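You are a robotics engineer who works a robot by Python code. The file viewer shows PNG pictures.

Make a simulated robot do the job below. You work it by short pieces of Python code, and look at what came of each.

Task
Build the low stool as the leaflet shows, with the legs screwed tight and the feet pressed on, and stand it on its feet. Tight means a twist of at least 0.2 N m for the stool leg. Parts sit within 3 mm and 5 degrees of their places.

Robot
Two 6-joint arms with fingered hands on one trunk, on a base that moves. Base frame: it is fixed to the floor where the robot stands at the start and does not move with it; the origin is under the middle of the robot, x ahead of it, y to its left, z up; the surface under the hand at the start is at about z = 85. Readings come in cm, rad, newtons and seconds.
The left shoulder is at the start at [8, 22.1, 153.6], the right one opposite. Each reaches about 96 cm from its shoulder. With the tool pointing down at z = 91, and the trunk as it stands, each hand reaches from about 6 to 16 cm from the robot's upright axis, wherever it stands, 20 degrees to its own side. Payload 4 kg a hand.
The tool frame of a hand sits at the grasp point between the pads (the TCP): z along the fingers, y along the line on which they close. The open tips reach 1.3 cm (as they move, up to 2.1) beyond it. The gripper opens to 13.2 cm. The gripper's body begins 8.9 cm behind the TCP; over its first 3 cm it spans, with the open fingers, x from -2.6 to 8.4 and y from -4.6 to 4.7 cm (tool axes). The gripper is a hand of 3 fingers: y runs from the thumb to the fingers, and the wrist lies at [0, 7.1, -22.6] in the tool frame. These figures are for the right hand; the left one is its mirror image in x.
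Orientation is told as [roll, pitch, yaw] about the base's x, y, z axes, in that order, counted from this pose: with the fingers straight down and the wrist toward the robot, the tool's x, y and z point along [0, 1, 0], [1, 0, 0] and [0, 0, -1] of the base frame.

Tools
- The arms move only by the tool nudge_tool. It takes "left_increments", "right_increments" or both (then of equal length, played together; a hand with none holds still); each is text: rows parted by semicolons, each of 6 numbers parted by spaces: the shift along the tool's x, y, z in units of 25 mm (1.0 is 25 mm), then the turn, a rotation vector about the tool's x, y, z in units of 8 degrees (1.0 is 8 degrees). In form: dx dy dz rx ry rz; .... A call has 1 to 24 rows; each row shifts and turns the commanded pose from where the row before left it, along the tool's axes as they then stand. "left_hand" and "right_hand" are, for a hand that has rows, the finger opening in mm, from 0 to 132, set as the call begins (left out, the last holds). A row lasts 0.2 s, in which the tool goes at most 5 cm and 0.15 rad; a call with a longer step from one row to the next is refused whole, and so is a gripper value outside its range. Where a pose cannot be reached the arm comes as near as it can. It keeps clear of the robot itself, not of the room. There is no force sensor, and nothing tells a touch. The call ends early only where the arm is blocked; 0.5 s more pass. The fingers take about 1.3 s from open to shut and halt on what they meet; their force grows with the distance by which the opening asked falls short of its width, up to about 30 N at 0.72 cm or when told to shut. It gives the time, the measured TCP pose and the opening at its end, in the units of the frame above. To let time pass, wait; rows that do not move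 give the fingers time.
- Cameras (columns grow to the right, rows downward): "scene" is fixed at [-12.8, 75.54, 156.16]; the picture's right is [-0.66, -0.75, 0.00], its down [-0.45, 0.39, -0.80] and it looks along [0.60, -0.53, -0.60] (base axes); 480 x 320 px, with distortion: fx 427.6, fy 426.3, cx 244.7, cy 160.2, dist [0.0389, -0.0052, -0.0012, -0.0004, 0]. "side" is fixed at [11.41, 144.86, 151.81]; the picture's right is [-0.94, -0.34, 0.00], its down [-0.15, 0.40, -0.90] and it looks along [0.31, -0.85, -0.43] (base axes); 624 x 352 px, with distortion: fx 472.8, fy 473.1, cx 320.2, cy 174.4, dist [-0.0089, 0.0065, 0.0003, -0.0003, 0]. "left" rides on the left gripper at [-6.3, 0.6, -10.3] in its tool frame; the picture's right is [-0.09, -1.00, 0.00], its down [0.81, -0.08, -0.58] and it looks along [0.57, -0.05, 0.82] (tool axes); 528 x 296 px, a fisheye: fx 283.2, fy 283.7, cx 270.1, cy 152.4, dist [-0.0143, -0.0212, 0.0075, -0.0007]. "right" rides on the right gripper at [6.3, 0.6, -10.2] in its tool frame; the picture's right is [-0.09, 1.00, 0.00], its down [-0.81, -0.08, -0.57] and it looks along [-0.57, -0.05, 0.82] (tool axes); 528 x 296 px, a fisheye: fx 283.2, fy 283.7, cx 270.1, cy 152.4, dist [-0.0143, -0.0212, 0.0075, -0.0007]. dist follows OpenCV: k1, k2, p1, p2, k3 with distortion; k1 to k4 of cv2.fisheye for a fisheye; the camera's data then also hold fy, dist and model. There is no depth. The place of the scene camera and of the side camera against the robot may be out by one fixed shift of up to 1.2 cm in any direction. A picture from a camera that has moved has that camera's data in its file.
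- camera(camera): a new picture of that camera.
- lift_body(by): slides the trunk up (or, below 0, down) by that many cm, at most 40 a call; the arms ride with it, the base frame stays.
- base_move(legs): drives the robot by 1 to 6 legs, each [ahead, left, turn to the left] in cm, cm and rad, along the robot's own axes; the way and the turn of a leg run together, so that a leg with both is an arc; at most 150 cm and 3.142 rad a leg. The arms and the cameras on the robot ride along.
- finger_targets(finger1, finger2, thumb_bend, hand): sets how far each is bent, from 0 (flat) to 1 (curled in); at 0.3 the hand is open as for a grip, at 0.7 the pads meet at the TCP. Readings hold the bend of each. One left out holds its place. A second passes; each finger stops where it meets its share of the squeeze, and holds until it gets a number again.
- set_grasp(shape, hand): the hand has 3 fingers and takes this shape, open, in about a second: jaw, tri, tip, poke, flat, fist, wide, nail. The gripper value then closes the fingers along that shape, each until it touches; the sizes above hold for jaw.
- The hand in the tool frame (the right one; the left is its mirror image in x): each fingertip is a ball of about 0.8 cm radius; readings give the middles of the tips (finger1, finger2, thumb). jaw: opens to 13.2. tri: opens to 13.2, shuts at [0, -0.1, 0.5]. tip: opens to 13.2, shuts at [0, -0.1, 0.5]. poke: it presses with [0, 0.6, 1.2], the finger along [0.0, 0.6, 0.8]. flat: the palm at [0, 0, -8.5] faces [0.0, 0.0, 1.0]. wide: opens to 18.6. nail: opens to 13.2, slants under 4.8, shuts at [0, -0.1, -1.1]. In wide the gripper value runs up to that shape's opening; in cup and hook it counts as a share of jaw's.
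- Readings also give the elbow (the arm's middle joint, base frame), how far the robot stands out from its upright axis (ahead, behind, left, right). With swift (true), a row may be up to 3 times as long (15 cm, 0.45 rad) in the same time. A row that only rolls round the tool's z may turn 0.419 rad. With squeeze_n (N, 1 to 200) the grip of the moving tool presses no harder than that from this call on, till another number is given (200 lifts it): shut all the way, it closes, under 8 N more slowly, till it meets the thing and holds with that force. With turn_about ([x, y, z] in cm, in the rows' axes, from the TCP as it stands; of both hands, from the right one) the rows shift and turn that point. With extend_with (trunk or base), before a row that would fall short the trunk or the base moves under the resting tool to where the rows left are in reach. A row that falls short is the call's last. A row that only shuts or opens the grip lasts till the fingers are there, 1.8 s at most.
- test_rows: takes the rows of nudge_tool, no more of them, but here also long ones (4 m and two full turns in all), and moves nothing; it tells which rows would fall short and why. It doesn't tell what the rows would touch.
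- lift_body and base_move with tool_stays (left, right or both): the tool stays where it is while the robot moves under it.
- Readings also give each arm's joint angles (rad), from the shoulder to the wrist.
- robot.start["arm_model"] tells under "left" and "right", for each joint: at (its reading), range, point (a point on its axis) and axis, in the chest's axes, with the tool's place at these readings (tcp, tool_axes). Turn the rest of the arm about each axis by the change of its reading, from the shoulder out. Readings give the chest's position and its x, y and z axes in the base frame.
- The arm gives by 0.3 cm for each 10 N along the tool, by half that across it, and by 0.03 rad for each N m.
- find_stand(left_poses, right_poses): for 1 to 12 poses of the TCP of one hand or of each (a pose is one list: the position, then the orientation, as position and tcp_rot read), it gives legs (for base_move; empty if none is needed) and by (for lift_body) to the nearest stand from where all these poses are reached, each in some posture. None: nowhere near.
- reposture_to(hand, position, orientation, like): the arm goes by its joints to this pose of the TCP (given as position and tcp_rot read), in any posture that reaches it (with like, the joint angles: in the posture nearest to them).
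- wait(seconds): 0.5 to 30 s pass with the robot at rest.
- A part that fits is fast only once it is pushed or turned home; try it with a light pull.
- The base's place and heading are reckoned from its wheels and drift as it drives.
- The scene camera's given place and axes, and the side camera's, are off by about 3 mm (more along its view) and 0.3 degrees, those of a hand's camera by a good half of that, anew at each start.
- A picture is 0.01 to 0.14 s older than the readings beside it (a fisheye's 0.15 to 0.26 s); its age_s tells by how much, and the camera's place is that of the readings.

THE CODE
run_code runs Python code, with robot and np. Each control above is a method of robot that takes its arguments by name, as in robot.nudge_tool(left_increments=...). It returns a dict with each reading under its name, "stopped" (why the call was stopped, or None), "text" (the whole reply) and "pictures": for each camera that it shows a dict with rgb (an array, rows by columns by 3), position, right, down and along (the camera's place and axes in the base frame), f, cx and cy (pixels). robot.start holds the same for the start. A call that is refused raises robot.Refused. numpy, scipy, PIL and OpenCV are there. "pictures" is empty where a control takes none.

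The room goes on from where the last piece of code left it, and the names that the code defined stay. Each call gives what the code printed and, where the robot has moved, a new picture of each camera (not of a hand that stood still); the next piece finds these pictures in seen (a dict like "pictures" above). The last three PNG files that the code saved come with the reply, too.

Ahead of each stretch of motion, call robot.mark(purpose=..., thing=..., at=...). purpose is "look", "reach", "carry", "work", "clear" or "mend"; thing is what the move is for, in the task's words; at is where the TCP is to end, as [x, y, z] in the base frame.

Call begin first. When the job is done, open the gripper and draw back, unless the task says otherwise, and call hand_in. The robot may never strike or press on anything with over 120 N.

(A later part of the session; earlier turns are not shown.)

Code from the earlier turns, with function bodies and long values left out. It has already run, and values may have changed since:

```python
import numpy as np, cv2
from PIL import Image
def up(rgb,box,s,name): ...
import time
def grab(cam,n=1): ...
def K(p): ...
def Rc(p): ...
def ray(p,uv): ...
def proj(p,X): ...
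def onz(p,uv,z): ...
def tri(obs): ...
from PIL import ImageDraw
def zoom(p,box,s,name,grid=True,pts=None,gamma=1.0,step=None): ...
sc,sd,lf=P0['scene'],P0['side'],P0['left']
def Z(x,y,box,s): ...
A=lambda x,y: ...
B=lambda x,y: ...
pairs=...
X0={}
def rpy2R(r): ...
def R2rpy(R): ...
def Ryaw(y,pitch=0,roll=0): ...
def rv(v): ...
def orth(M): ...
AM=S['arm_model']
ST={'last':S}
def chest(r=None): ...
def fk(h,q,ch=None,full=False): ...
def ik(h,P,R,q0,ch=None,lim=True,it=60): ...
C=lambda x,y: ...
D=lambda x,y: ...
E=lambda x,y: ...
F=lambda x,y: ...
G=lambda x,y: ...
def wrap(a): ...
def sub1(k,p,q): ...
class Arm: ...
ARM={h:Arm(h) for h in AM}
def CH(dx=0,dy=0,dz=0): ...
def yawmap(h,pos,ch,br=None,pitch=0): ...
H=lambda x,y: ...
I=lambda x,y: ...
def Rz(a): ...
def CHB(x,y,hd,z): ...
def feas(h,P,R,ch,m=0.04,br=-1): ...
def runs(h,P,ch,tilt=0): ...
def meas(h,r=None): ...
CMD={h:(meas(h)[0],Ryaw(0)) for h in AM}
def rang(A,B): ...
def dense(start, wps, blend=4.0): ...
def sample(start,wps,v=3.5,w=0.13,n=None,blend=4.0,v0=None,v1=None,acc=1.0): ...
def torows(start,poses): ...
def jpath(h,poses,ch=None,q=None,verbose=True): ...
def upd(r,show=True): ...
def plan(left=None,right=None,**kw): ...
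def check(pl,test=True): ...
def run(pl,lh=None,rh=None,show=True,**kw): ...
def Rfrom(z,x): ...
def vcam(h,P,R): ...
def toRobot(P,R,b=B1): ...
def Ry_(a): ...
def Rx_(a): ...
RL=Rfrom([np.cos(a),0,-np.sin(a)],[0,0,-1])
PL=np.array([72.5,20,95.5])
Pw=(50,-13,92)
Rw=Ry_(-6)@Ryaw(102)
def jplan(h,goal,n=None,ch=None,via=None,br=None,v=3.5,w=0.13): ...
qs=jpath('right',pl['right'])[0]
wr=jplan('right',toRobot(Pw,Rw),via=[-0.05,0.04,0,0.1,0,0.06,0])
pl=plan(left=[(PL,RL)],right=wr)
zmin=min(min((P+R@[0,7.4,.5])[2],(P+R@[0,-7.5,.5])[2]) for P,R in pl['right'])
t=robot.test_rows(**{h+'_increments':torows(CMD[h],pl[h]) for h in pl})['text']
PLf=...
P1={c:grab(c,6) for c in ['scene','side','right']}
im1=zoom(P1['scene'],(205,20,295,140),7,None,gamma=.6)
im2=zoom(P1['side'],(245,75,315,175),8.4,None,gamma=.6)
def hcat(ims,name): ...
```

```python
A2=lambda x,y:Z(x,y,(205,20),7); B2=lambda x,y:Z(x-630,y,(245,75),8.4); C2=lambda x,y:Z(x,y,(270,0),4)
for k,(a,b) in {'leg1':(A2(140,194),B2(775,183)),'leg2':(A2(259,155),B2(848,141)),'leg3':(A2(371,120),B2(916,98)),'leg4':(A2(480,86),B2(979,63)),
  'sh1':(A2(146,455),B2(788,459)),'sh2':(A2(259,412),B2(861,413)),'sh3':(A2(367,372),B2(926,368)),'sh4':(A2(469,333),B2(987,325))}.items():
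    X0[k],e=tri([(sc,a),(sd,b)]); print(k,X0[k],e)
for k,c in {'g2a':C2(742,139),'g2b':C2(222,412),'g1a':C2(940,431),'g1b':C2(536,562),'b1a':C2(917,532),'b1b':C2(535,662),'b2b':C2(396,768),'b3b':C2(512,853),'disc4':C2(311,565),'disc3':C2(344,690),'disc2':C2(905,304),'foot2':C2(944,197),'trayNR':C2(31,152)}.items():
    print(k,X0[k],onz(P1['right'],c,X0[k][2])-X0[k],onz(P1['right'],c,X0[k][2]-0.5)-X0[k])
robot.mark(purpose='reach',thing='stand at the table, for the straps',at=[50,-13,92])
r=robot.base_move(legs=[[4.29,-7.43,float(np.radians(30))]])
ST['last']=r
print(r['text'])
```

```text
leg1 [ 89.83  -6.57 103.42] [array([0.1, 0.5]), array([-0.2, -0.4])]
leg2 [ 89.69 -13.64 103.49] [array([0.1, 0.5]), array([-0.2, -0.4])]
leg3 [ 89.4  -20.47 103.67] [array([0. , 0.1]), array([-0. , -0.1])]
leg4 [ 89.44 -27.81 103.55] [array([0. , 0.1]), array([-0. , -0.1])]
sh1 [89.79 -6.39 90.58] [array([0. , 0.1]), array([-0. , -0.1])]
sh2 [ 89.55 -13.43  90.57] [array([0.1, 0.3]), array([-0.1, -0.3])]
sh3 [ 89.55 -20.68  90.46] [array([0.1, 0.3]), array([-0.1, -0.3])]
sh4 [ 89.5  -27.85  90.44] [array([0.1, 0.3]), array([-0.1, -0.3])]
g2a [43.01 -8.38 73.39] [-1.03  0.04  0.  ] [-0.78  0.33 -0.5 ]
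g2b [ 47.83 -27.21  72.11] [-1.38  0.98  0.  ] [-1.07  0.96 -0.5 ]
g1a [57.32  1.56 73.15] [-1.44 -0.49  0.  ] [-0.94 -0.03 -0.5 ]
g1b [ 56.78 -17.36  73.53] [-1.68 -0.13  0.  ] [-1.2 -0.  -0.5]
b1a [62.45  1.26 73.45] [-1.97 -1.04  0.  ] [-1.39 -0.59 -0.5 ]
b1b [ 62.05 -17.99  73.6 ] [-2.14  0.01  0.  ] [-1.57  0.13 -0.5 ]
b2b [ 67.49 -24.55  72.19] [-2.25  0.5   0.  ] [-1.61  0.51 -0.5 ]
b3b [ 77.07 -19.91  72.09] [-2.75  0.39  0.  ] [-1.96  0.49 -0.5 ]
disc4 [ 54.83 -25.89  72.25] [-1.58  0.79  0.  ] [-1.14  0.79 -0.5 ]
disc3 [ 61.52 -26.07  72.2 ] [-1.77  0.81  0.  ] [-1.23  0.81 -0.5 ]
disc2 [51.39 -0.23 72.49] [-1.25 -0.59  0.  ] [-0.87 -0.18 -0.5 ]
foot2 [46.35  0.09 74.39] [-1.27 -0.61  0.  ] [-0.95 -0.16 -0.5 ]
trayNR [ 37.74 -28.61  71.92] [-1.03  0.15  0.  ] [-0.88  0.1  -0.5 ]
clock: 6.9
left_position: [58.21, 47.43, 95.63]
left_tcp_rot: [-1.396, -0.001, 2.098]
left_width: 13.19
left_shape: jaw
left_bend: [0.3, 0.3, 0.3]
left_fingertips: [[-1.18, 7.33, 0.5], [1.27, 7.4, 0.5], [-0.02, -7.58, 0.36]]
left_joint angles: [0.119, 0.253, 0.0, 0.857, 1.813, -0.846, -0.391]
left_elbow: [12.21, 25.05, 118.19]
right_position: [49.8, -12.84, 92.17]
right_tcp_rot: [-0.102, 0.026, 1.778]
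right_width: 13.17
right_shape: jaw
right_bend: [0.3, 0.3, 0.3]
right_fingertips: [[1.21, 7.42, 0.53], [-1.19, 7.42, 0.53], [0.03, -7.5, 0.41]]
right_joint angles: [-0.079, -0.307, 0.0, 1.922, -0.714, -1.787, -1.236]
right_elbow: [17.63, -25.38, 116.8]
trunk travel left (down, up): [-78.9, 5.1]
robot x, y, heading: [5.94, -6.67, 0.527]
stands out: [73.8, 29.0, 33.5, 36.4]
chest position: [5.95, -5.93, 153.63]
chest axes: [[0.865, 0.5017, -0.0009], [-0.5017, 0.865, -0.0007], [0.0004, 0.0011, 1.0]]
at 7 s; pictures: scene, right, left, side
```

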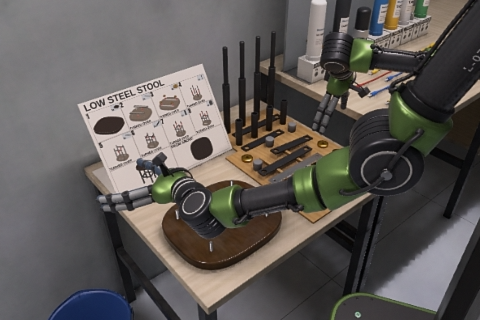

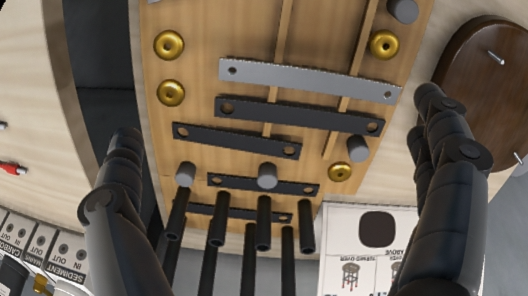

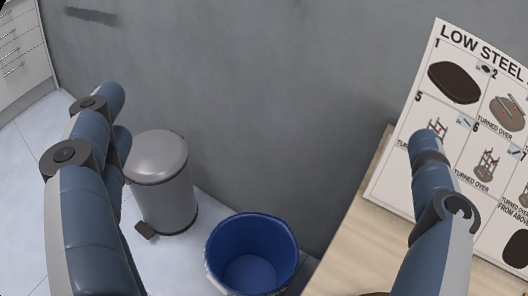

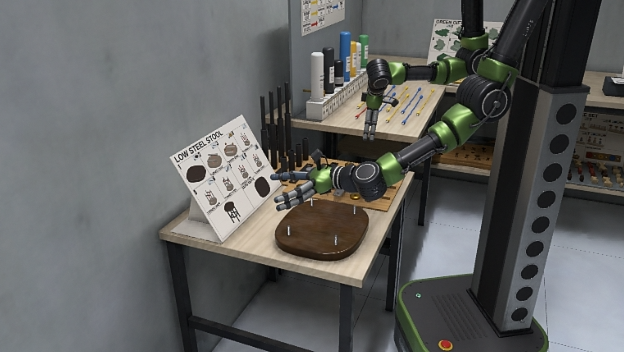

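```python
for h,e in (('left',[-0.27,-0.05,0.11]),('right',[-0.15,0.08,0.1])):
    P,R=meas(h); Rn=Rz(np.degrees(0.526))@CMD[h][1]
    print(np.degrees(rang(R,Rn)))
    CMD[h]=(P-Rz(30)@np.array(e),Rn)
V={}
def snap(name,cam='right',n=5):
    p=grab(cam,n); p['tcp']=meas(cam) if cam in AM else None; p['cam']=cam; p['q']=ST['last'].get(cam+'_joint angles'); V[name]=p; return p
p=snap('tray')
zoom(p,(135,0,425,150),5,'a.png',gamma=.7)
zoom(p,(150,110,400,296),5,'b.png',gamma=.6)
zoom(p,(420,0,528,200),5,'c.png',gamma=.6)
print(p['position'],p['tcp'])
```

```text
0.09092763488604473
0.31839364597141867
[ 42.42 -13.71 101.71] (array([ 49.8 , -12.84,  92.17]), array([[-0.97, -0.21,  0.1 ],
       [-0.21,  0.98, -0.  ],
       [-0.1 , -0.03, -0.99]]))
at 7 s; pictures: a.png, b.png, c.png
```

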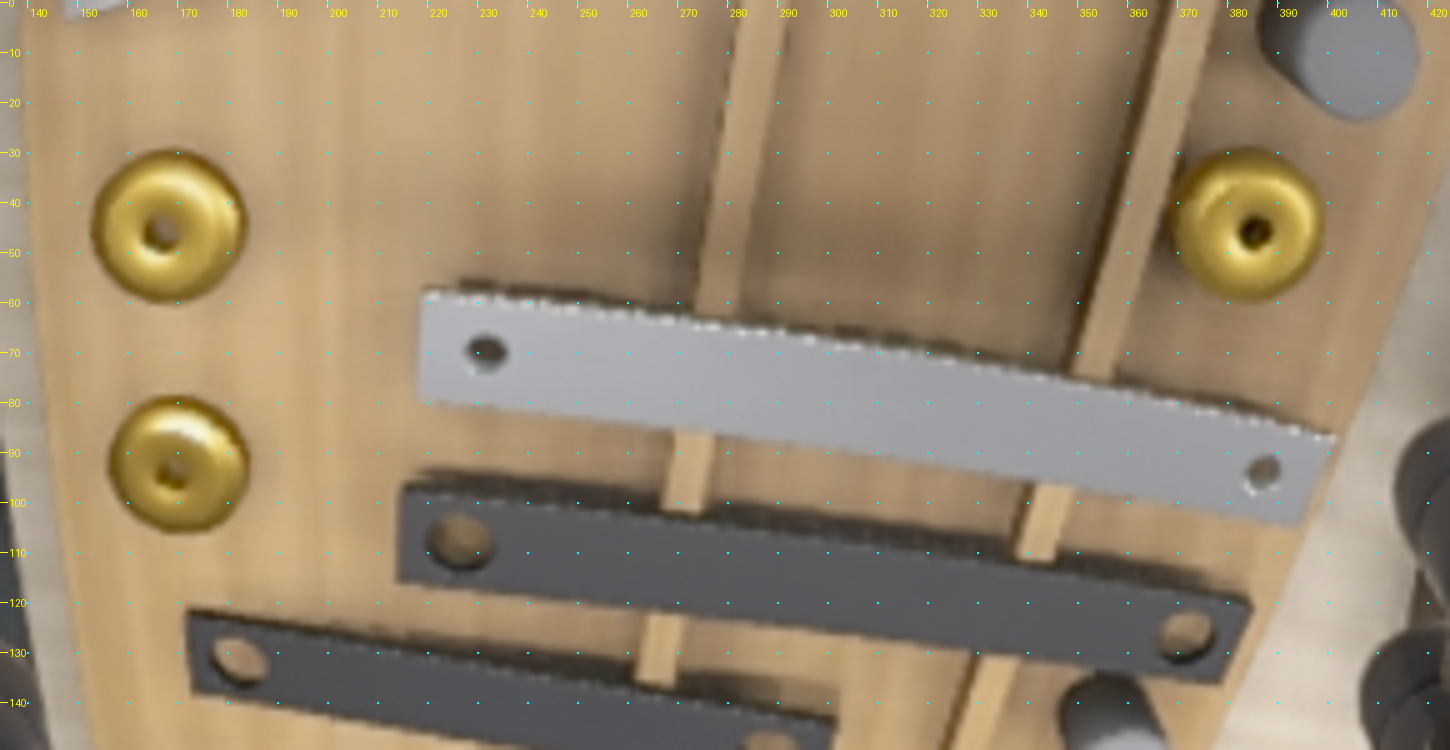

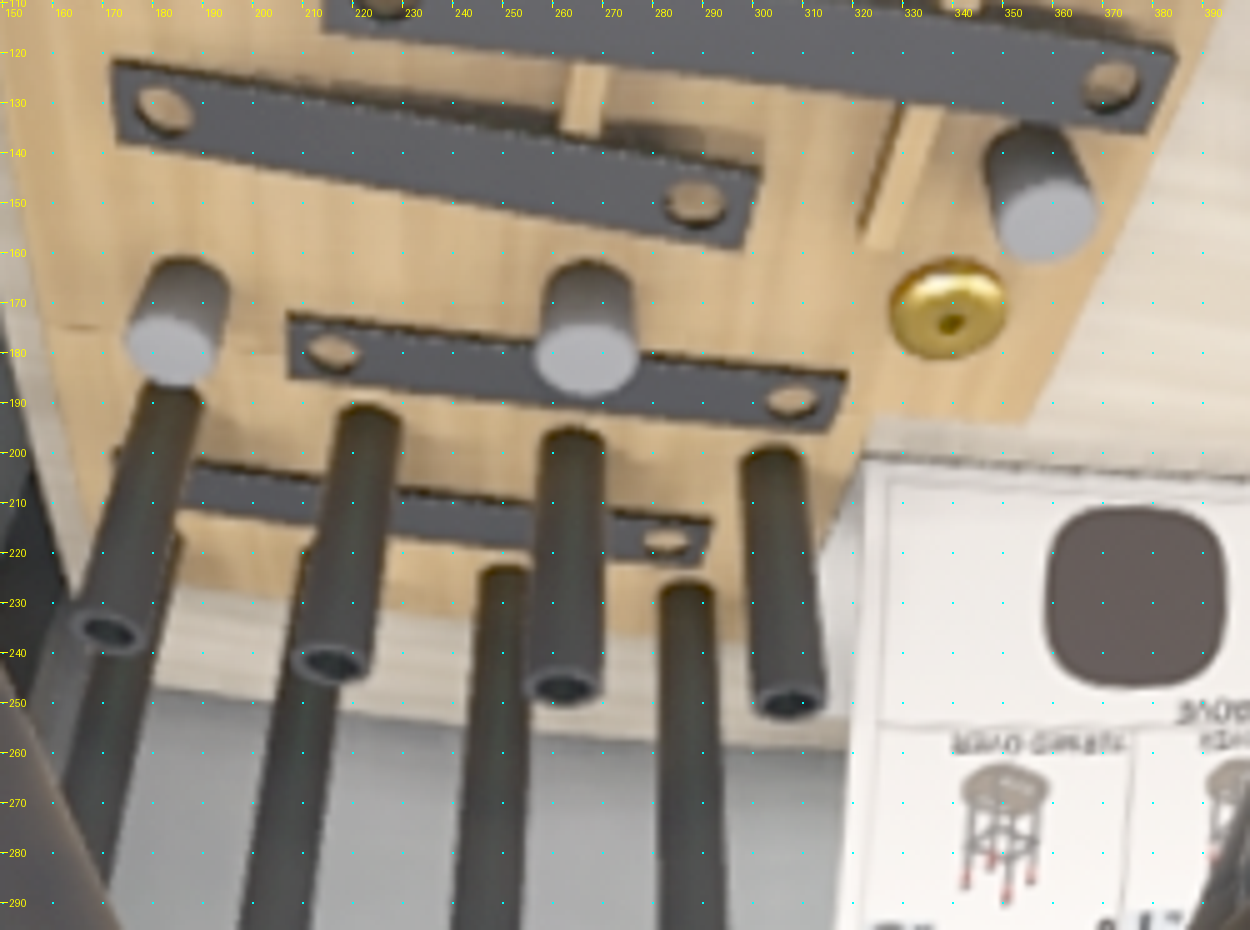

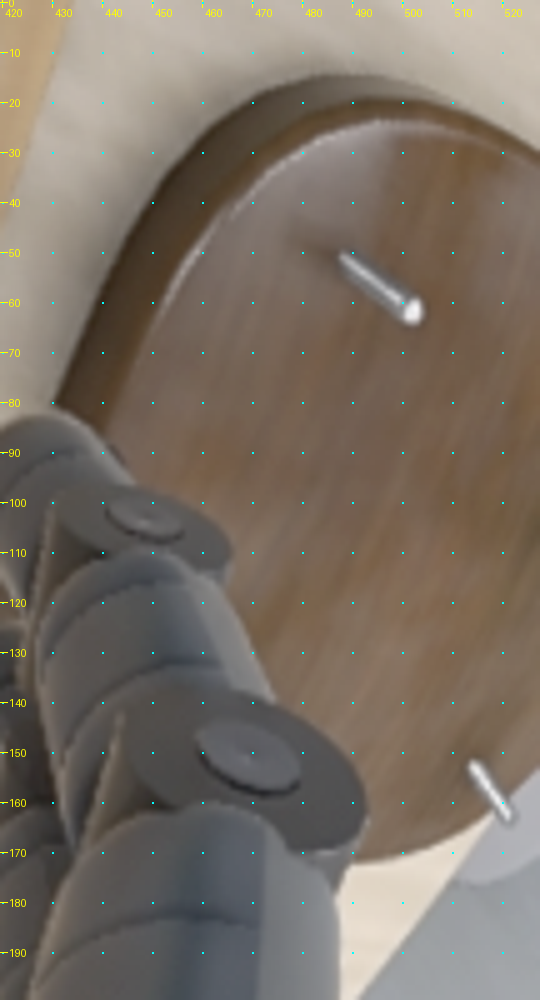

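```python
from scipy.optimize import least_squares
V['scene']=dict(sc,cam='scene');V['side']=dict(sd,cam='side')
V['pre_r']=dict(P1['right'],cam='right',pre=True);V['pre_l0']=dict(lf,cam='left',pre=True)
OBS=[]
def add(v,d,sig=0.35):
    for k,uv in d.items(): OBS.append((v,k,np.array(uv,float),sig))
add('scene',{k:v[0] for k,v in pairs.items() if k not in('trayNR','stud_farR_base','stud_nearR_base','stud_farR_top','stud_nearR_top')})
add('side',{k:v[1] for k,v in pairs.items() if k not in('trayNR','stud_farR_base','stud_nearR_base','stud_farR_top','stud_nearR_top')})
add('scene',{'FRt':E(571,114),'NRt':E(819,294),'FLt':E(186,316),'NLt':E(425,537),'FRb':E(572,168),'NRb':E(815,359),'FLb':E(194,377),'NLb':E(430,603),'sl4':A(415,64),'foot4':A(463,207),'b4b':G(572,714),
  'leg1':A2(140,194),'leg2':A2(259,155),'leg3':A2(371,120),'leg4':A2(480,86),'sh1':A2(146,455),'sh2':A2(259,412),'sh3':A2(367,372),'sh4':A2(469,333),'lfTL':C(45,295),'lfTR':C(793,52),'lfBR':C(975,565)})
add('side',{'FRt':B(397,478),'NRt':B(697,530),'FLt':B(235,672),'NLt':B(567,742),'FRb':B(398,530),'NRb':B(697,586),'FLb':B(237,735),'NLb':B(566,802),
  'leg1':B2(775,183),'leg2':B2(848,141),'leg3':B2(916,98),'leg4':B2(979,63),'sh1':B2(788,459),'sh2':B2(861,413),'sh3':B2(926,368),'sh4':B2(987,325),'lfTL':D(45,257),'lfTR':D(366,64),'lfBR':D(550,381)})
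add('pre_l0',{'FLt':F(287,410),'NLt':F(797,472),'FLb':F(288,368),'NLb':F(765,426)},.6)
add('pre_r',{'g2a':C2(742,139),'g2b':C2(222,412),'g1a':C2(940,431),'g1b':C2(536,562),'b1a':C2(917,532),'b1b':C2(535,662),'b2b':C2(396,768),'b3b':C2(512,853),'disc4':C2(311,565),'disc3':C2(344,690),'disc2':C2(905,304),'foot2':C2(944,197),'foot4':C2(428,902)},.5)
a_=lambda x,y:Z(x,y,(135,0),5); b_=lambda x,y:Z(x,y,(150,110),5); c_=lambda x,y:Z(x,y,(420,0),5)
add('tray',{'g1b':a_(487,353),'g1a':a_(1262,473),'b1b':a_(461,541),'b1a':a_(1186,637),'b2b':a_(239,661),'disc4':a_(164,233),'disc3':a_(175,473),'disc2':a_(1255,232),'foot2':a_(1359,58),
 'b2a':b_(695,203),'b3b':b_(334,353),'b3a':b_(792,401),'b4a':b_(666,542),'foot1':b_(1047,221),'foot3':b_(587,360),'foot4':b_(171,351),'disc1':b_(951,323),
 'sl1':b_(788,703),'sl2':b_(563,688),'sl3':b_(332,664),'sl4':b_(109,633),'lfBR':b_(862,459),'NRt':c_(412,311),'NRb':c_(346,259),'FRt':c_(510,816),'FRb':c_(473,765)},.5)
CAL={k:np.zeros(6) for k in ['scene','side','right','left']}; CAL['pre']=np.zeros(3); CAL['v']={}
def corr(p,cal=None,name=None):
    cal=cal or CAL; c=cal[p['cam']]; q=dict(p); M=Rc(p)
    pos=p['position']+M@c[:3]; M=M@rv(c[3:])
    if p.get('pre'):
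        Q=rv(np.array([0,0,cal['pre'][2]])); pos=Q@pos+[cal['pre'][0],cal['pre'][1],0]; M=Q@M
    if name in cal['v']:
        d=cal['v'][name]; pos=pos+d[:3]; M=rv(d[3:])@M
    q['position']=pos;q['right'],q['down'],q['along']=M.T; return q
PT={}
def BA(extra=None,verbose=True):
    cnt={}
    for v,k,uv,s in OBS: cnt.setdefault(k,set()).add(v)
    names=[k for k in cnt if len(cnt[k])>=2]; obs=[o for o in OBS if o[1] in names]
    vs=sorted({o[0] for o in obs}); hv=[v for v in vs if V[v]['cam'] in AM]
    X=[PT[k] if k in PT else tri([(corr(V[v]),uv) for v,kk,uv,s in obs if kk==k])[0] for k in names]
    cams=['scene','side','right','left']
    x0=np.r_[np.concatenate([CAL[c] for c in cams]),CAL['pre'],np.concatenate([CAL['v'].get(v,np.zeros(6)) for v in hv]),np.concatenate(X)]
    grp={v:([names.index(o[1]) for o in obs if o[0]==v],np.array([o[2] for o in obs if o[0]==v]),np.array([o[3] for o in obs if o[0]==v])) for v in vs}
    def un(x):
        cal={c:x[6*i:6*i+6] for i,c in enumerate(cams)};cal['pre']=x[24:27];cal['v']={v:x[27+6*i:33+6*i] for i,v in enumerate(hv)}
        return cal,x[27+6*len(hv):].reshape(-1,3)
    def f(x):
        cal,X=un(x);o=[]
        for v in vs:
            i,uv,s=grp[v]; o.append(((proj(corr(V[v],cal,v),X[i])-uv)/s[:,None]).ravel())
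        d1=Rc(V['scene'])@cal['scene'][:3];d2=Rc(V['side'])@cal['side'][:3]
        o+=[(d1+d2)/2/1.0,(d1-d2)/0.55,cal['scene'][3:]/.007,cal['side'][3:]/.007,cal['pre']/[.4,.4,.006]]
        for h in AM:o+=[cal[h][:3]/.2,cal[h][3:]/.003]
        for v in hv:o+=[cal['v'][v][:3]/.04,cal['v'][v][3:]/.0015]
        if extra:o.append(np.array(extra(dict(zip(names,X)))))
        return np.concatenate(o)
    s=least_squares(f,x0,loss='soft_l1',f_scale=1.5,x_scale='jac',max_nfev=40)
    cal,X=un(s.x);CAL.update(cal);PT.update(dict(zip(names,X)))
    if verbose:
        print('cost',s.cost,'n',len(obs))
        for c in cams:print(c,cal[c][:3],np.degrees(cal[c][3:]))
        print('pre',cal['pre'])
        for v,k,uv,sg in obs:
            e=proj(corr(V[v],CAL,v),PT[k])-uv
            if np.abs(e).max()>2.5*sg:print('  res',v,k,e)
def ex(P):
    o=[]
    for k in ['FR','NR','FL','NL']:
        o+=list((P[k+'t']-P[k+'b'])[:2]/.03)+[(P[k+'t'][2]-P['FRt'][2])/.03,(P[k+'b'][2]-P['FRb'][2])/.03]
    for k in '234':
        o+=[(P['leg'+k][2]-P['leg1'][2])/.03,(P['sl'+k][2]-P['sl1'][2])/.03,(P['foot'+k][2]-P['foot1'][2])/.05,(P['disc'+k][2]-P['disc1'][2])/.1]
    for k in '1234': o+=list((P['leg'+k]-P['sh'+k])[:2]/.03)
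    o+=list((P['FRt']-P['NRt']-P['FLt']+P['NLt'])[:2]/.02)+[(P['FRt']-P['NRt'])[:2]@(P['NLt']-P['NRt'])[:2]/19/.02]
    return o
t=time.time();BA(ex);print(time.time()-t)
for k in PT:print(k,PT[k])
```

```text
cost 476.2415858778241 n 128
scene [0.39 0.28 0.88] [-0.46 -0.02 -0.18]
side [0.5  0.02 0.71] [-0.36  0.06 -0.19]
right [-0.11  0.08 -0.08] [ 0.08 -0.17 -0.01]
left [-0.05  0.03  0.15] [-0.01 -0.06 -0.03]
pre [-0.09  0.04  0.  ]
  res tray NRt [1.37 0.31]
  res tray FRt [-64.03  -8.42]
  res tray FRb [-65.28 -11.9 ]
8.720586776733398
trayNL [37.7   5.15 70.45]
trayFL [77.09  4.49 70.24]
disc1 [71.5  -0.19 71.55]
disc2 [50.65  0.04 71.58]
disc3 [ 60.46 -25.15  71.52]
disc4 [ 53.87 -25.01  71.54]
foot1 [65.53  0.58 73.51]
foot2 [45.58  0.41 73.51]
foot3 [ 72.45 -11.33  73.52]
g1a [56.5   1.9  72.31]
g1b [ 56.07 -17.09  72.46]
g2a [42.22 -7.83 72.69]
g2b [ 46.84 -26.19  71.48]
b1a [61.66  1.44 72.36]
b1b [ 61.18 -17.53  72.52]
b2a [66.89 -8.99 72.65]
b2b [ 66.54 -23.91  71.21]
b3a [76.3  -4.19 70.95]
b3b [ 75.92 -19.17  71.06]
sl1 [80.06 -4.13 80.2 ]
sl2 [ 80.01 -11.07  80.19]
sl3 [ 79.83 -18.07  80.2 ]
sl1b [80.08 -4.22 70.62]
FRt [61.57 14.76 76.04]
NRt [46.59 14.77 76.02]
FLt [61.6  33.7  76.04]
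NLt [46.62 33.72 76.04]
FRb [61.56 14.77 72.94]
NRb [46.59 14.76 72.92]
FLb [61.59 33.71 72.94]
NLb [46.61 33.72 72.94]
sl4 [ 79.68 -25.06  80.2 ]
foot4 [ 73.91 -23.85  73.51]
leg1 [ 88.71  -5.88 102.31]
leg2 [ 88.57 -12.92 102.31]
leg3 [ 88.47 -19.95 102.31]
leg4 [ 88.35 -26.96 102.3 ]
sh1 [88.71 -5.88 89.42]
sh2 [ 88.56 -12.92  89.36]
sh3 [ 88.47 -19.95  89.31]
sh4 [ 88.35 -26.96  89.31]
lfTL [95.51 40.88 96.37]
lfTR [95.32 -1.45 96.08]
lfBR [79.66 -0.84 70.3 ]
at 7 s; pictures: none, as the robot has not moved
```

```python
OBS=[(v,{'FRt':'FLt','FRb':'FLb'}.get(k,k) if v=='tray' else k,uv,s) for v,k,uv,s in OBS]
BA(ex)
tv=corr(V['tray'],CAL,'tray')
for nm,uv,z in [('g1 corners',[a_(423,288),a_(418,401),a_(1337,435),a_(1299,526)],72.4),('b1',[a_(403,489),a_(398,582),a_(1253,603),a_(1222,683)],72.45),('rod1',[a_(738,0),a_(786,0),b_(562,134),b_(601,137)],72.05),('rod2',[a_(1180,0),a_(1217,0),b_(866,244),b_(899,248)],72.05),
   ('g1hole',[a_(467,352),a_(507,354)],72.4),('b1hole',[a_(426,541),a_(496,541)],72.45),('disc4',[a_(91,227),a_(248,227)],71.2),('foot3',[b_(535,358),b_(640,360)],73.5),('sl2',[b_(524,688),b_(603,688),b_(535,688),b_(590,688)],80.2)]:
    print(nm,onz(tv,uv,z).tolist().__repr__()[:0],np.round(onz(tv,uv,z)[:,:2],2).tolist())
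def Rdir(az,pitch,x=[0,0,-1]):
    a,b=np.radians(az),np.radians(pitch); return Rfrom([np.cos(b)*np.cos(a),np.cos(b)*np.sin(a),-np.sin(b)],x)
def torob(P):
    cp,cR=chest(); return cR.T@(np.array(P)-cp)
LP=(np.array([17,50,93.]),Rdir(48,14))
pl=plan(left=[LP],right=[((56.28,-7.6,96),Ryaw(178.7))]); check(pl)
for h in pl:
    q=jpath(h,pl[h],verbose=False)[0][-1]; f=fk(h,q,full=True); print(h,'elbow',f[2][3],torob(f[2][3]),'wrist',f[2][5])
    if h=='left':
        for dz in (-16,5): print(proj(sc,np.array([f[2][3],f[2][5],f[0]])+[0,0,dz]).round().tolist(),proj(sd,np.array([f[2][3],f[2][5],f[0]])+[0,0,dz]).round().tolist())
```

```text
cost 29.381401368013716 n 128
scene [0.42 0.64 0.95] [-0.28 -0.06 -0.17]
side [0.48 0.45 0.73] [-0.19  0.05 -0.11]
right [-0.09  0.09 -0.17] [-0.06 -0.03  0.01]
left [-0.07 -0.02  0.18] [ 0.01 -0.08 -0.  ]
pre [-0.06  0.12  0.  ]
g1 corners  [[54.7, -18.52], [57.59, -18.56], [55.11, 3.73], [57.86, 3.64]]
b1  [[59.99, -18.88], [62.74, -18.99], [60.35, 3.18], [63.05, 3.24]]
rod1  [[47.5, -12.39], [47.36, -11.42], [65.57, -12.63], [65.54, -11.58]]
rod2  [[45.65, -3.16], [45.43, -2.34], [68.4, -3.59], [68.44, -2.58]]
g1hole  [[56.21, -17.45], [56.18, -16.53]]
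b1hole  [[61.44, -18.29], [61.25, -16.54]]
disc4  [[53.96, -26.97], [53.88, -22.95]]
foot3  [[72.79, -12.67], [72.47, -9.61]]
sl2  [[80.45, -12.1], [80.08, -9.72], [80.39, -11.77], [80.14, -10.11]]
left n 14 min margin 0.45 maxstep 0.14 bad [] qend [ 1.24 -0.29  0.    1.42  1.37 -1.56 -0.29]
right n 14 min margin 0.25 maxstep 0.13 bad [] qend [ 0.03 -0.24  0.    1.98 -0.36 -1.14 -2.58]
every row is in reach
left fingertips at the last pose, as now bent (base frame): [[11.9, 55.3, 94.1], [11.5, 54.9, 91.8], [22.7, 45.1, 93.0]]
right fingertips at the last pose, as now bent (base frame): [[48.7, -8.7, 95.5], [48.8, -6.3, 95.5], [63.7, -7.9, 95.6]]
left elbow [  2.83   9.83 116.66] [  5.25  15.23 -36.95] wrist [-2.91 38.46 98.47]
[[462.0, 225.0], [377.0, 409.0], [241.0, 379.0]] [[513.0, 150.0], [525.0, 264.0], [433.0, 293.0]]
[[504.0, 125.0], [405.0, 335.0], [241.0, 311.0]] [[526.0, 77.0], [542.0, 188.0], [443.0, 217.0]]
right elbow [ 18.98 -23.72 116.34] [  2.38 -21.89 -37.3 ] wrist [ 49.21  -7.44 118.57]
at 7 s; pictures: scene, side
```

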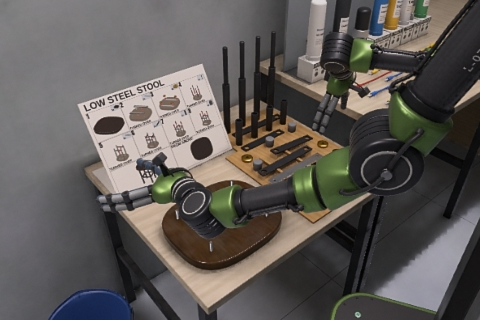

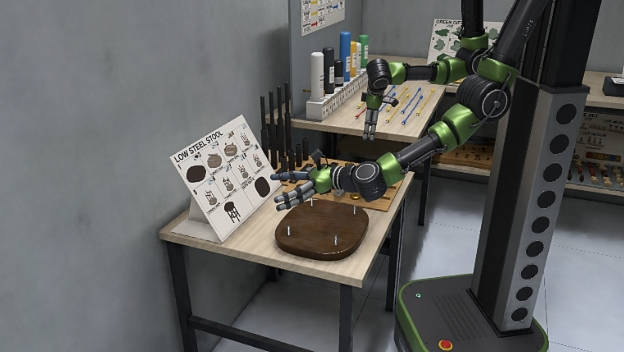

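```python
robot.mark(purpose='reach',thing='first steel strap',at=[56.3,-7.6,73.1])
r=run(pl,rh=36)
print(r['right_fingertips'])
p=snap('g1_hi')
def cv(name): return corr(V[name],CAL,name)
zoom(p,(0,0,528,296),2.6,'a.png',gamma=.7,pts=proj(cv('g1_hi'),[PT[k] for k in ['g1a','b1a','disc2','foot1','foot2','FRt','NRt','FLt','NLt','FRb','NRb','disc1']]))
```

```text
left [16.81 49.89 93.26] [-76.09  -0.06 138.03] err [-0.19 -0.11  0.26] [ 0.1  -0.02  0.03] w 13.19 chestz 153.59 t 10.1
right [56.18 -7.6  96.14] [  0.17   0.11 178.53] err [-0.1   0.    0.14] [-0.17 -0.11 -0.17] w 3.57 chestz 153.59 t 10.1
[[1.23, 2.67, 0.56], [-1.26, 2.55, 0.51], [0.02, -2.64, 0.41]]
at 10 s; pictures: scene, right, left, side, a.png
```

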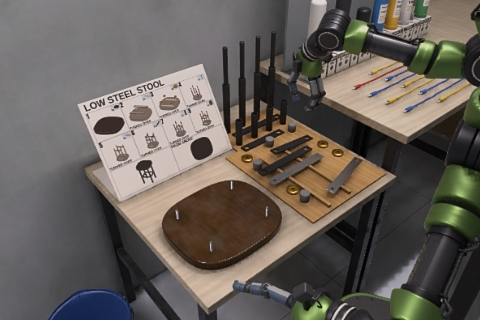

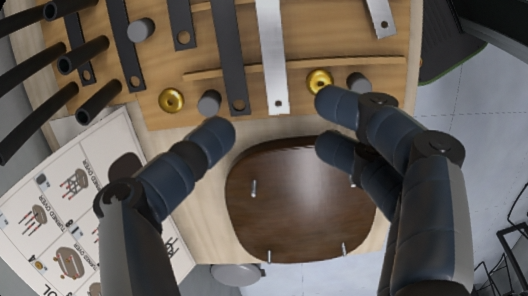

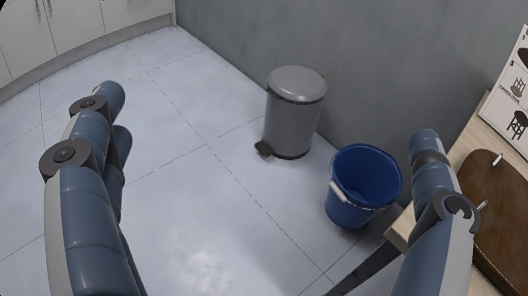

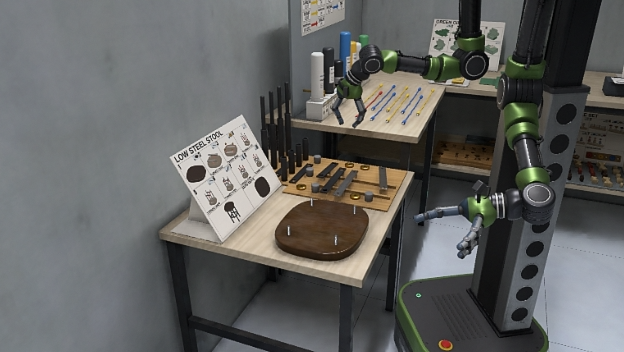

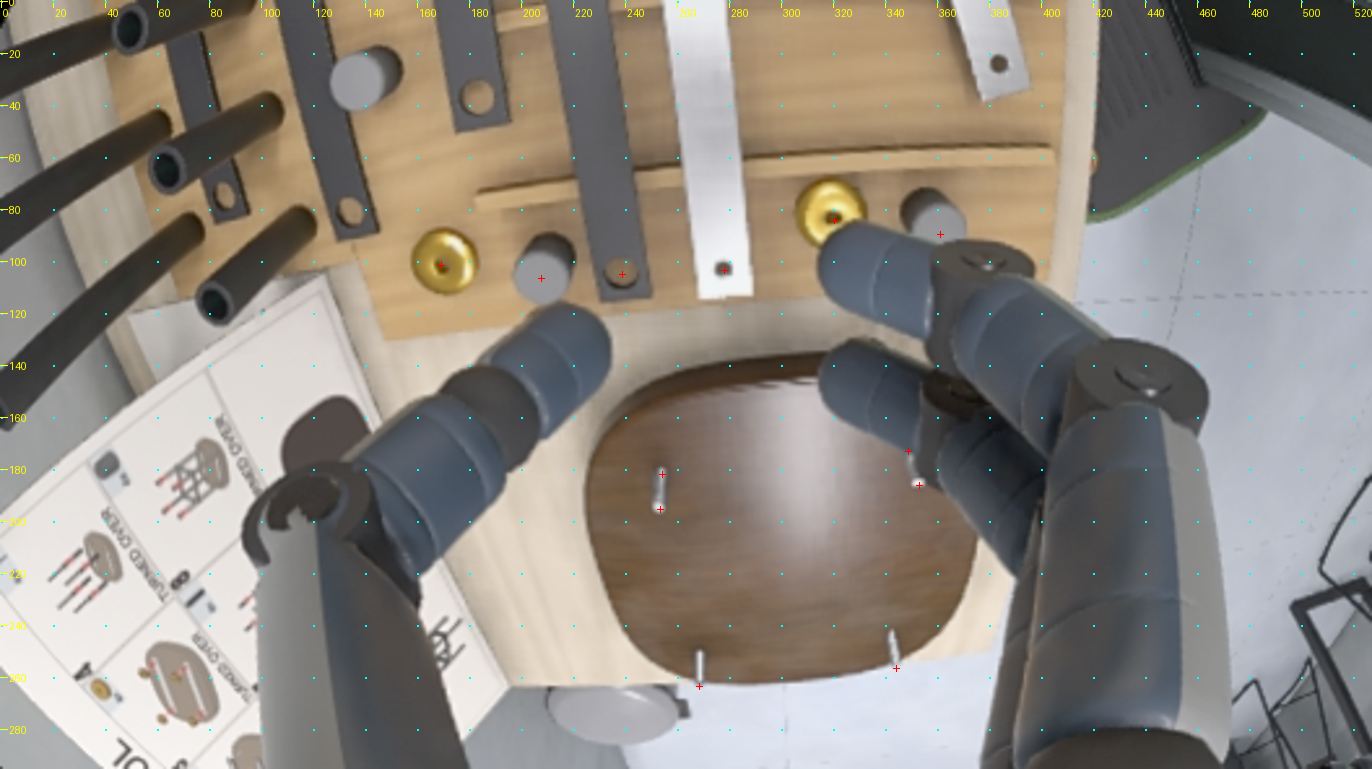

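```python
def lift(by,stay=None,show=True):
    z0=ST['last']['chest position'][2]; e={h:meas(h)[0]-CMD[h][0] for h in AM}
    r=robot.lift_body(by=float(by),**({'tool_stays':stay} if stay else {}))
    dz=r['chest position'][2]-z0
    for h in AM:
        if stay not in (h,'both'): CMD[h]=(CMD[h][0]+[0,0,by if abs(dz-by)<.15 else dz],CMD[h][1])
    return upd(r,show)
r=lift(-16)
p=snap('g1_lo')
def tiles(name,keys,half=14,s=8,fn='a.png',gamma=.7,cols=5,mark=True):
    p=cv(name); ims=[]; org={}
    for k in keys:
        uv=proj(p,PT[k]); x0,y0=int(round(uv[0]))-half,int(round(uv[1]))-half
        im=zoom(V[name],(x0,y0,x0+2*half+1,y0+2*half+1),s,None,grid=False,pts=uv if mark else None,gamma=gamma); ImageDraw.Draw(im).text((2,2),k+' %.1f %.1f'%tuple(uv),fill=(0,255,0)); ims.append(im); org[k]=(x0,y0)
    w=ims[0].width;rows=(len(ims)+cols-1)//cols;o=Image.new('RGB',(w*cols,w*rows))
    for i,im in enumerate(ims):o.paste(im,(w*(i%cols),w*(i//cols)))
    o.save(fn)
    def get(k,x,y):
        i=keys.index(k); return Z(x-w*(i%cols),y-w*(i//cols),org[k],s)
    return get
g=tiles('g1_hi',['g1a','b1a','b2a','b3a','b4a' if 'b4a' in PT else 'b3a','g2a','disc1','disc2','foot1','foot3','sl1','sl2','FRt','FLt','NLt'],half=15,s=9)
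zoom(p,(0,0,528,296),2.6,'b.png',gamma=.7,pts=proj(cv('g1_lo'),[PT[k] for k in ['g1a','b1a','disc2','foot1','foot2','FRt','NRt','FLt','NLt','FRb','NRb','disc1']]))
```

```text
left [16.88 49.79 77.15] [-76.09  -0.06 138.08] err [-0.12 -0.21  0.15] [ 0.1  -0.02  0.08] w 13.19 chestz 137.6 t 12.6
right [56.18 -7.59 80.17] [  0.17   0.23 178.53] err [-0.1   0.01  0.17] [-0.18 -0.22 -0.17] w 3.57 chestz 137.6 t 12.6
at 13 s; pictures: scene, right, left, side, a.png, b.png
```

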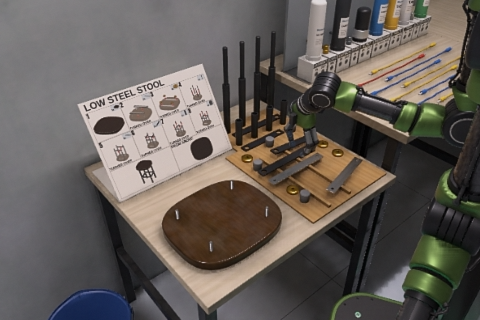

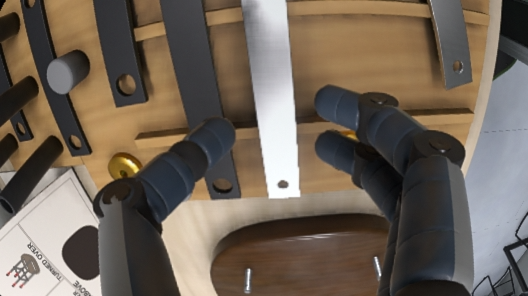

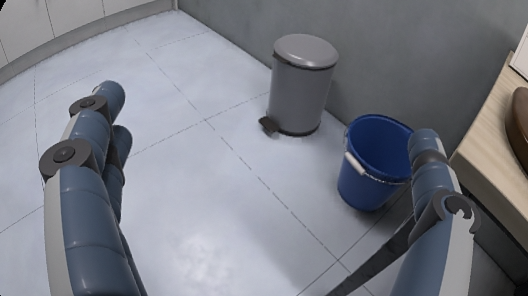

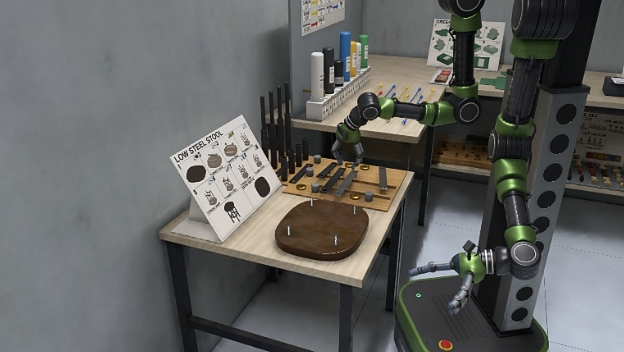

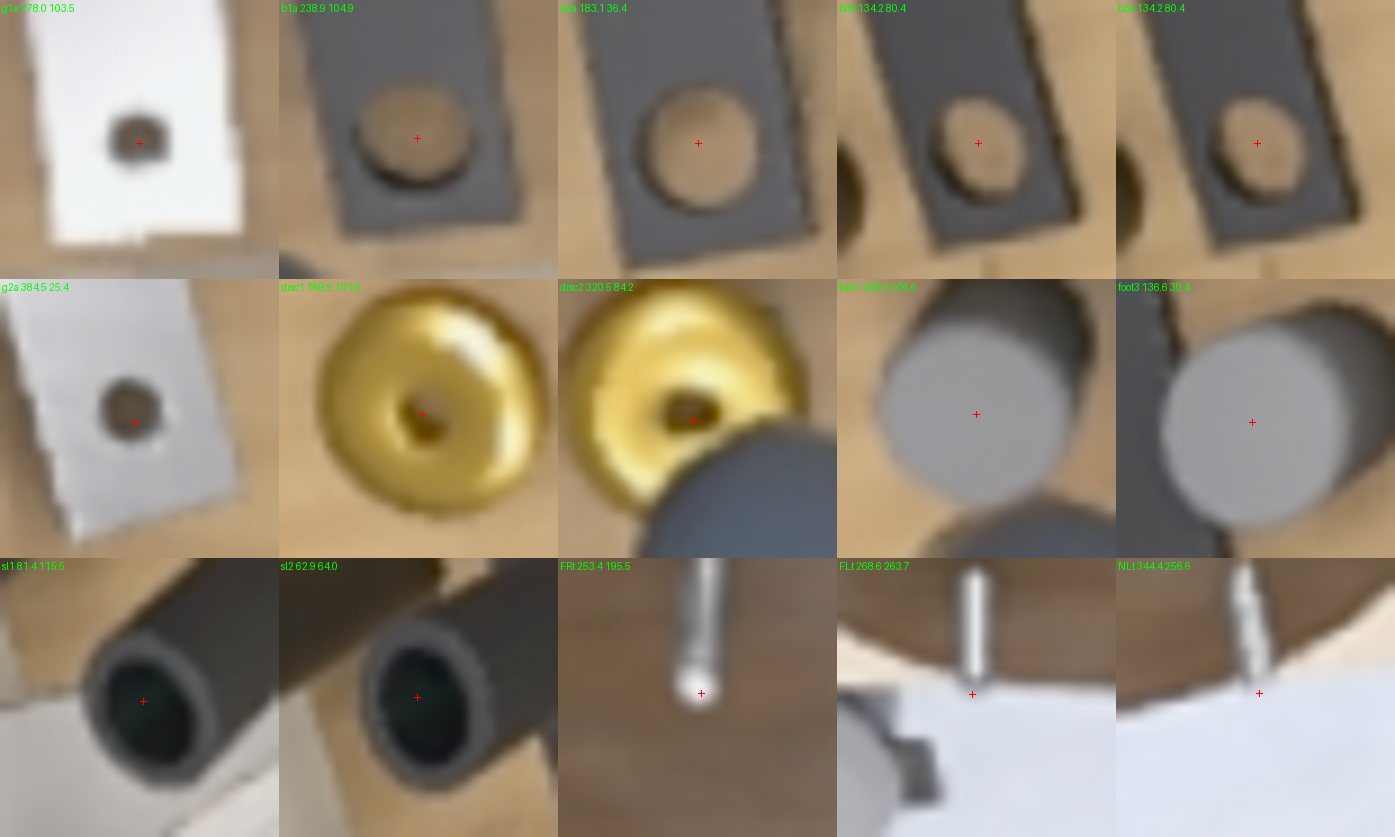

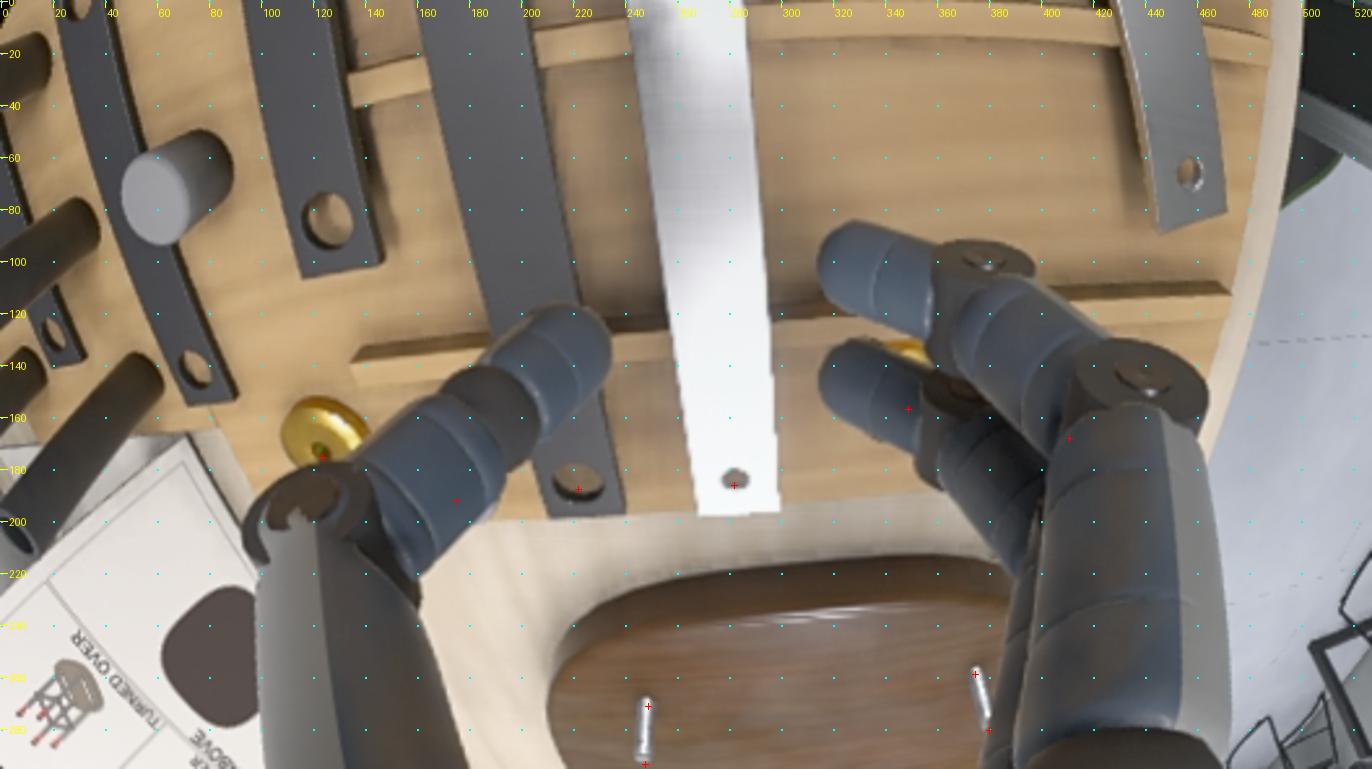

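```python
add('g1_hi',{'g1a':g('g1a',138,141),'b1a':g('b1a',414,139),'b2a':g('b2a',698,148),'b3a':g('b3a',977,151),'g2a':g('g2a',130,410),'disc1':g('disc1',423,421),'disc2':g('disc2',692,416),'foot1':g('foot1',974,416),'foot3':g('foot3',1254,427),'sl1':g('sl1',147,712),'sl2':g('sl2',424,706),'FRt':g('FRt',697,686)},.35)
add('g1_hi',{'b4a':Z(226,196,(0,0),2.6),'NLb':Z(892,633,(0,0),2.6),'FLb':Z(700,655,(0,0),2.6),'FRb':Z(662,472,(0,0),2.6)},.7)
BA(ex)
g=tiles('g1_lo',['g1a','b1a','b2a','b3a','b4a','g2a','disc1','foot3','FRt','FRb','NRt','NRb'],half=19,s=8,cols=4)
```

```text
cost 36.541687207215425 n 145
scene [0.63 0.53 1.02] [-0.31 -0.15 -0.24]
side [0.59 0.43 0.88] [-0.18  0.03 -0.16]
right [ 0.    0.07 -0.17] [-0.15 -0.06 -0.  ]
left [-0.07 -0.06  0.13] [ 0.02 -0.08 -0.01]
pre [-0.06  0.05  0.01]
at 13 s; pictures: a.png
```

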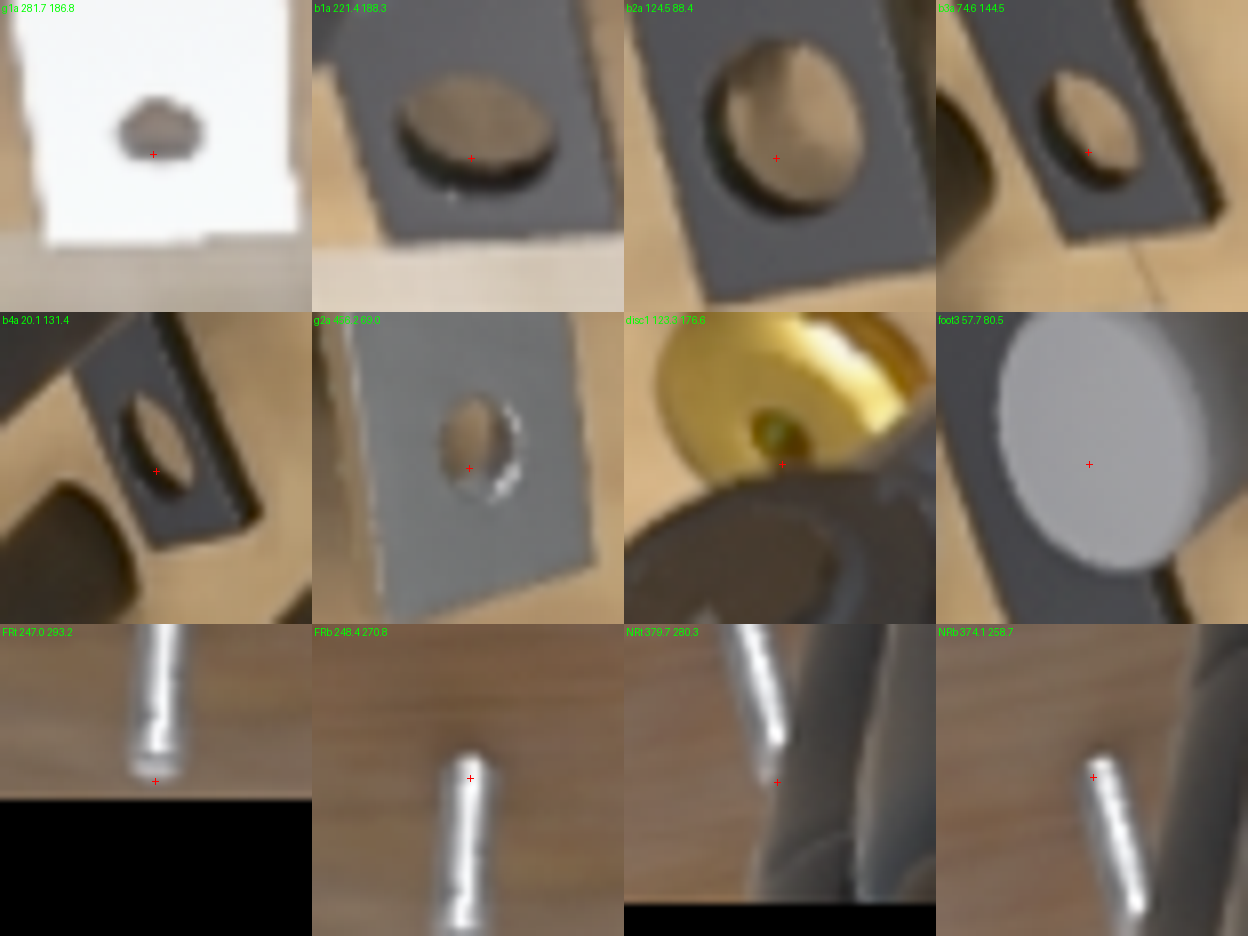

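```python
add('g1_lo',{'g1a':g('g1a',160,131),'b1a':g('b1a',477,134),'b2a':g('b2a',784,127),'b3a':g('b3a',1089,130),'b4a':g('b4a',157,446),'g2a':g('g2a',480,447),'disc1':g('disc1',780,438),'foot3':g('foot3',1101,433),'FRt':g('FRt',155,768),'FRb':g('FRb',470,768),'NRb':g('NRb',1101,768)},.35)
BA(ex)
print(CAL['v'])
for k in PT:print(k,PT[k])
```

```text
cost 44.53868487280347 n 156
scene [0.62 0.51 0.86] [-0.33 -0.14 -0.23]
side [0.54 0.42 0.61] [-0.21  0.03 -0.15]
right [-0.12  0.12 -0.15] [-0.04 -0.08 -0.03]
left [-0.12 -0.07  0.14] [ 0.02 -0.1  -0.01]
pre [-0.04  0.01  0.01]
{'g1_hi': array([-0.03, -0.05,  0.02, -0.  ,  0.  , -0.  ]), 'g1_lo': array([ 0.02,  0.07,  0.01,  0.  , -0.  ,  0.  ]), 'pre_l0': array([ 0.  ,  0.  , -0.01, -0.  , -0.  , -0.  ]), 'pre_r': array([-0.  , -0.  , -0.01, -0.  ,  0.  ,  0.  ]), 'tray': array([ 0.  , -0.  , -0.02, -0.  , -0.  ,  0.  ])}
trayNL [37.79  5.07 70.41]
trayFL [77.16  4.52 70.33]
disc1 [71.59 -0.09 71.67]
disc2 [50.68  0.07 71.68]
disc3 [ 60.55 -25.09  71.64]
disc4 [ 53.95 -24.97  71.66]
foot1 [65.6   0.66 73.61]
foot2 [45.62  0.44 73.6 ]
foot3 [ 72.46 -11.22  73.62]
g1a [56.55  1.95 72.39]
g1b [ 56.15 -17.04  72.57]
g2a [42.28 -7.89 72.76]
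g2b [ 46.94 -26.17  71.57]
b1a [61.73  1.51 72.44]
b1b [ 61.26 -17.48  72.63]
b2a [66.93 -8.9  72.78]
b2b [ 66.63 -23.84  71.35]
b3a [76.35 -4.06 71.17]
b3b [ 76.   -19.09  71.22]
sl1 [80.07 -3.98 80.37]
sl2 [ 79.96 -10.93  80.37]
sl3 [ 79.87 -17.98  80.37]
sl1b [80.15 -4.15 70.75]
FRt [61.69 14.63 75.88]
NRt [46.66 14.68 75.9 ]
FLt [61.75 33.59 75.88]
NLt [46.72 33.65 75.88]
FRb [61.69 14.62 72.84]
NRb [46.65 14.69 72.85]
FLb [61.74 33.61 72.84]
NLb [46.71 33.64 72.84]
sl4 [ 79.73 -24.95  80.38]
foot4 [ 74.04 -23.78  73.61]
leg1 [ 88.71  -5.75 102.46]
leg2 [ 88.58 -12.79 102.46]
leg3 [ 88.49 -19.82 102.47]
leg4 [ 88.38 -26.84 102.47]
sh1 [88.71 -5.75 89.58]
sh2 [ 88.58 -12.79  89.53]
sh3 [ 88.49 -19.82  89.49]
sh4 [ 88.38 -26.84  89.5 ]
lfTL [95.57 40.95 96.4 ]
lfTR [95.35 -1.34 96.22]
lfBR [79.71 -0.74 70.46]
b4a [84.27 -7.11 71.42]
at 13 s; pictures: none, as the robot has not moved
```

```python
def err(h='right'): return meas(h)[0]-CMD[h][0]
def go(wps,h='right',grip=None,chk=True,show=True,sq=None,**kw):
    pl=plan(**{h:wps},**kw)
    if chk:
        qs,mm,mj,bad=jpath(h,pl[h],verbose=False)
        if bad or mj>0.6: jpath(h,pl[h]); raise RuntimeError('path')
    ex_={'squeeze_n':sq} if sq else {}
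    return run(pl,**{('rh' if h=='right' else 'lh'):grip},show=show,**ex_)
def grip(w,h='right',sq=None,n=1):
    r=robot.nudge_tool(**{h+'_increments':'; '.join(['0 0 0 0 0 0']*n),h+'_hand':w},**({'squeeze_n':sq} if sq else {}))
    upd(r,[h]); print('tips',r[h+'_fingertips'],'bend',r[h+'_bend']); return r
r=go([(np.array([56.35,-7.55,72.68])-err(),Ryaw(178.9))],v=2.2,v1=0.5)
p=snap('g1_at')
r=grip(0,sq=20)
p=snap('g1_grip')
zoom(V['g1_at'],(180,0,400,296),3,None).save('a.png')
hcat([zoom(V['g1_at'],(170,0,400,296),3,None,pts=proj(cv('g1_at'),[PT['g1a'],PT['b1a']])),zoom(p,(170,0,400,296),3,None)],'a.png')
```

```text
right [56.26 -7.77 72.6 ] [  0.29   0.11 178.53] err [-0.19 -0.21  0.09] [-0.29 -0.11 -0.37] w 3.58 chestz 137.6 t 14.2
right [56.28 -7.78 72.58] [  0.29   0.11 178.53] err [-0.17 -0.22  0.07] [-0.29 -0.11 -0.37] w 2.38 chestz 137.6 t 15.6
tips [[1.24, 1.87, 0.45], [-1.28, 1.92, 0.44], [-0.05, -2.1, 0.28]] bend [0.64, 0.64, 0.62]
at 16 s; pictures: scene, right, side, a.png
```

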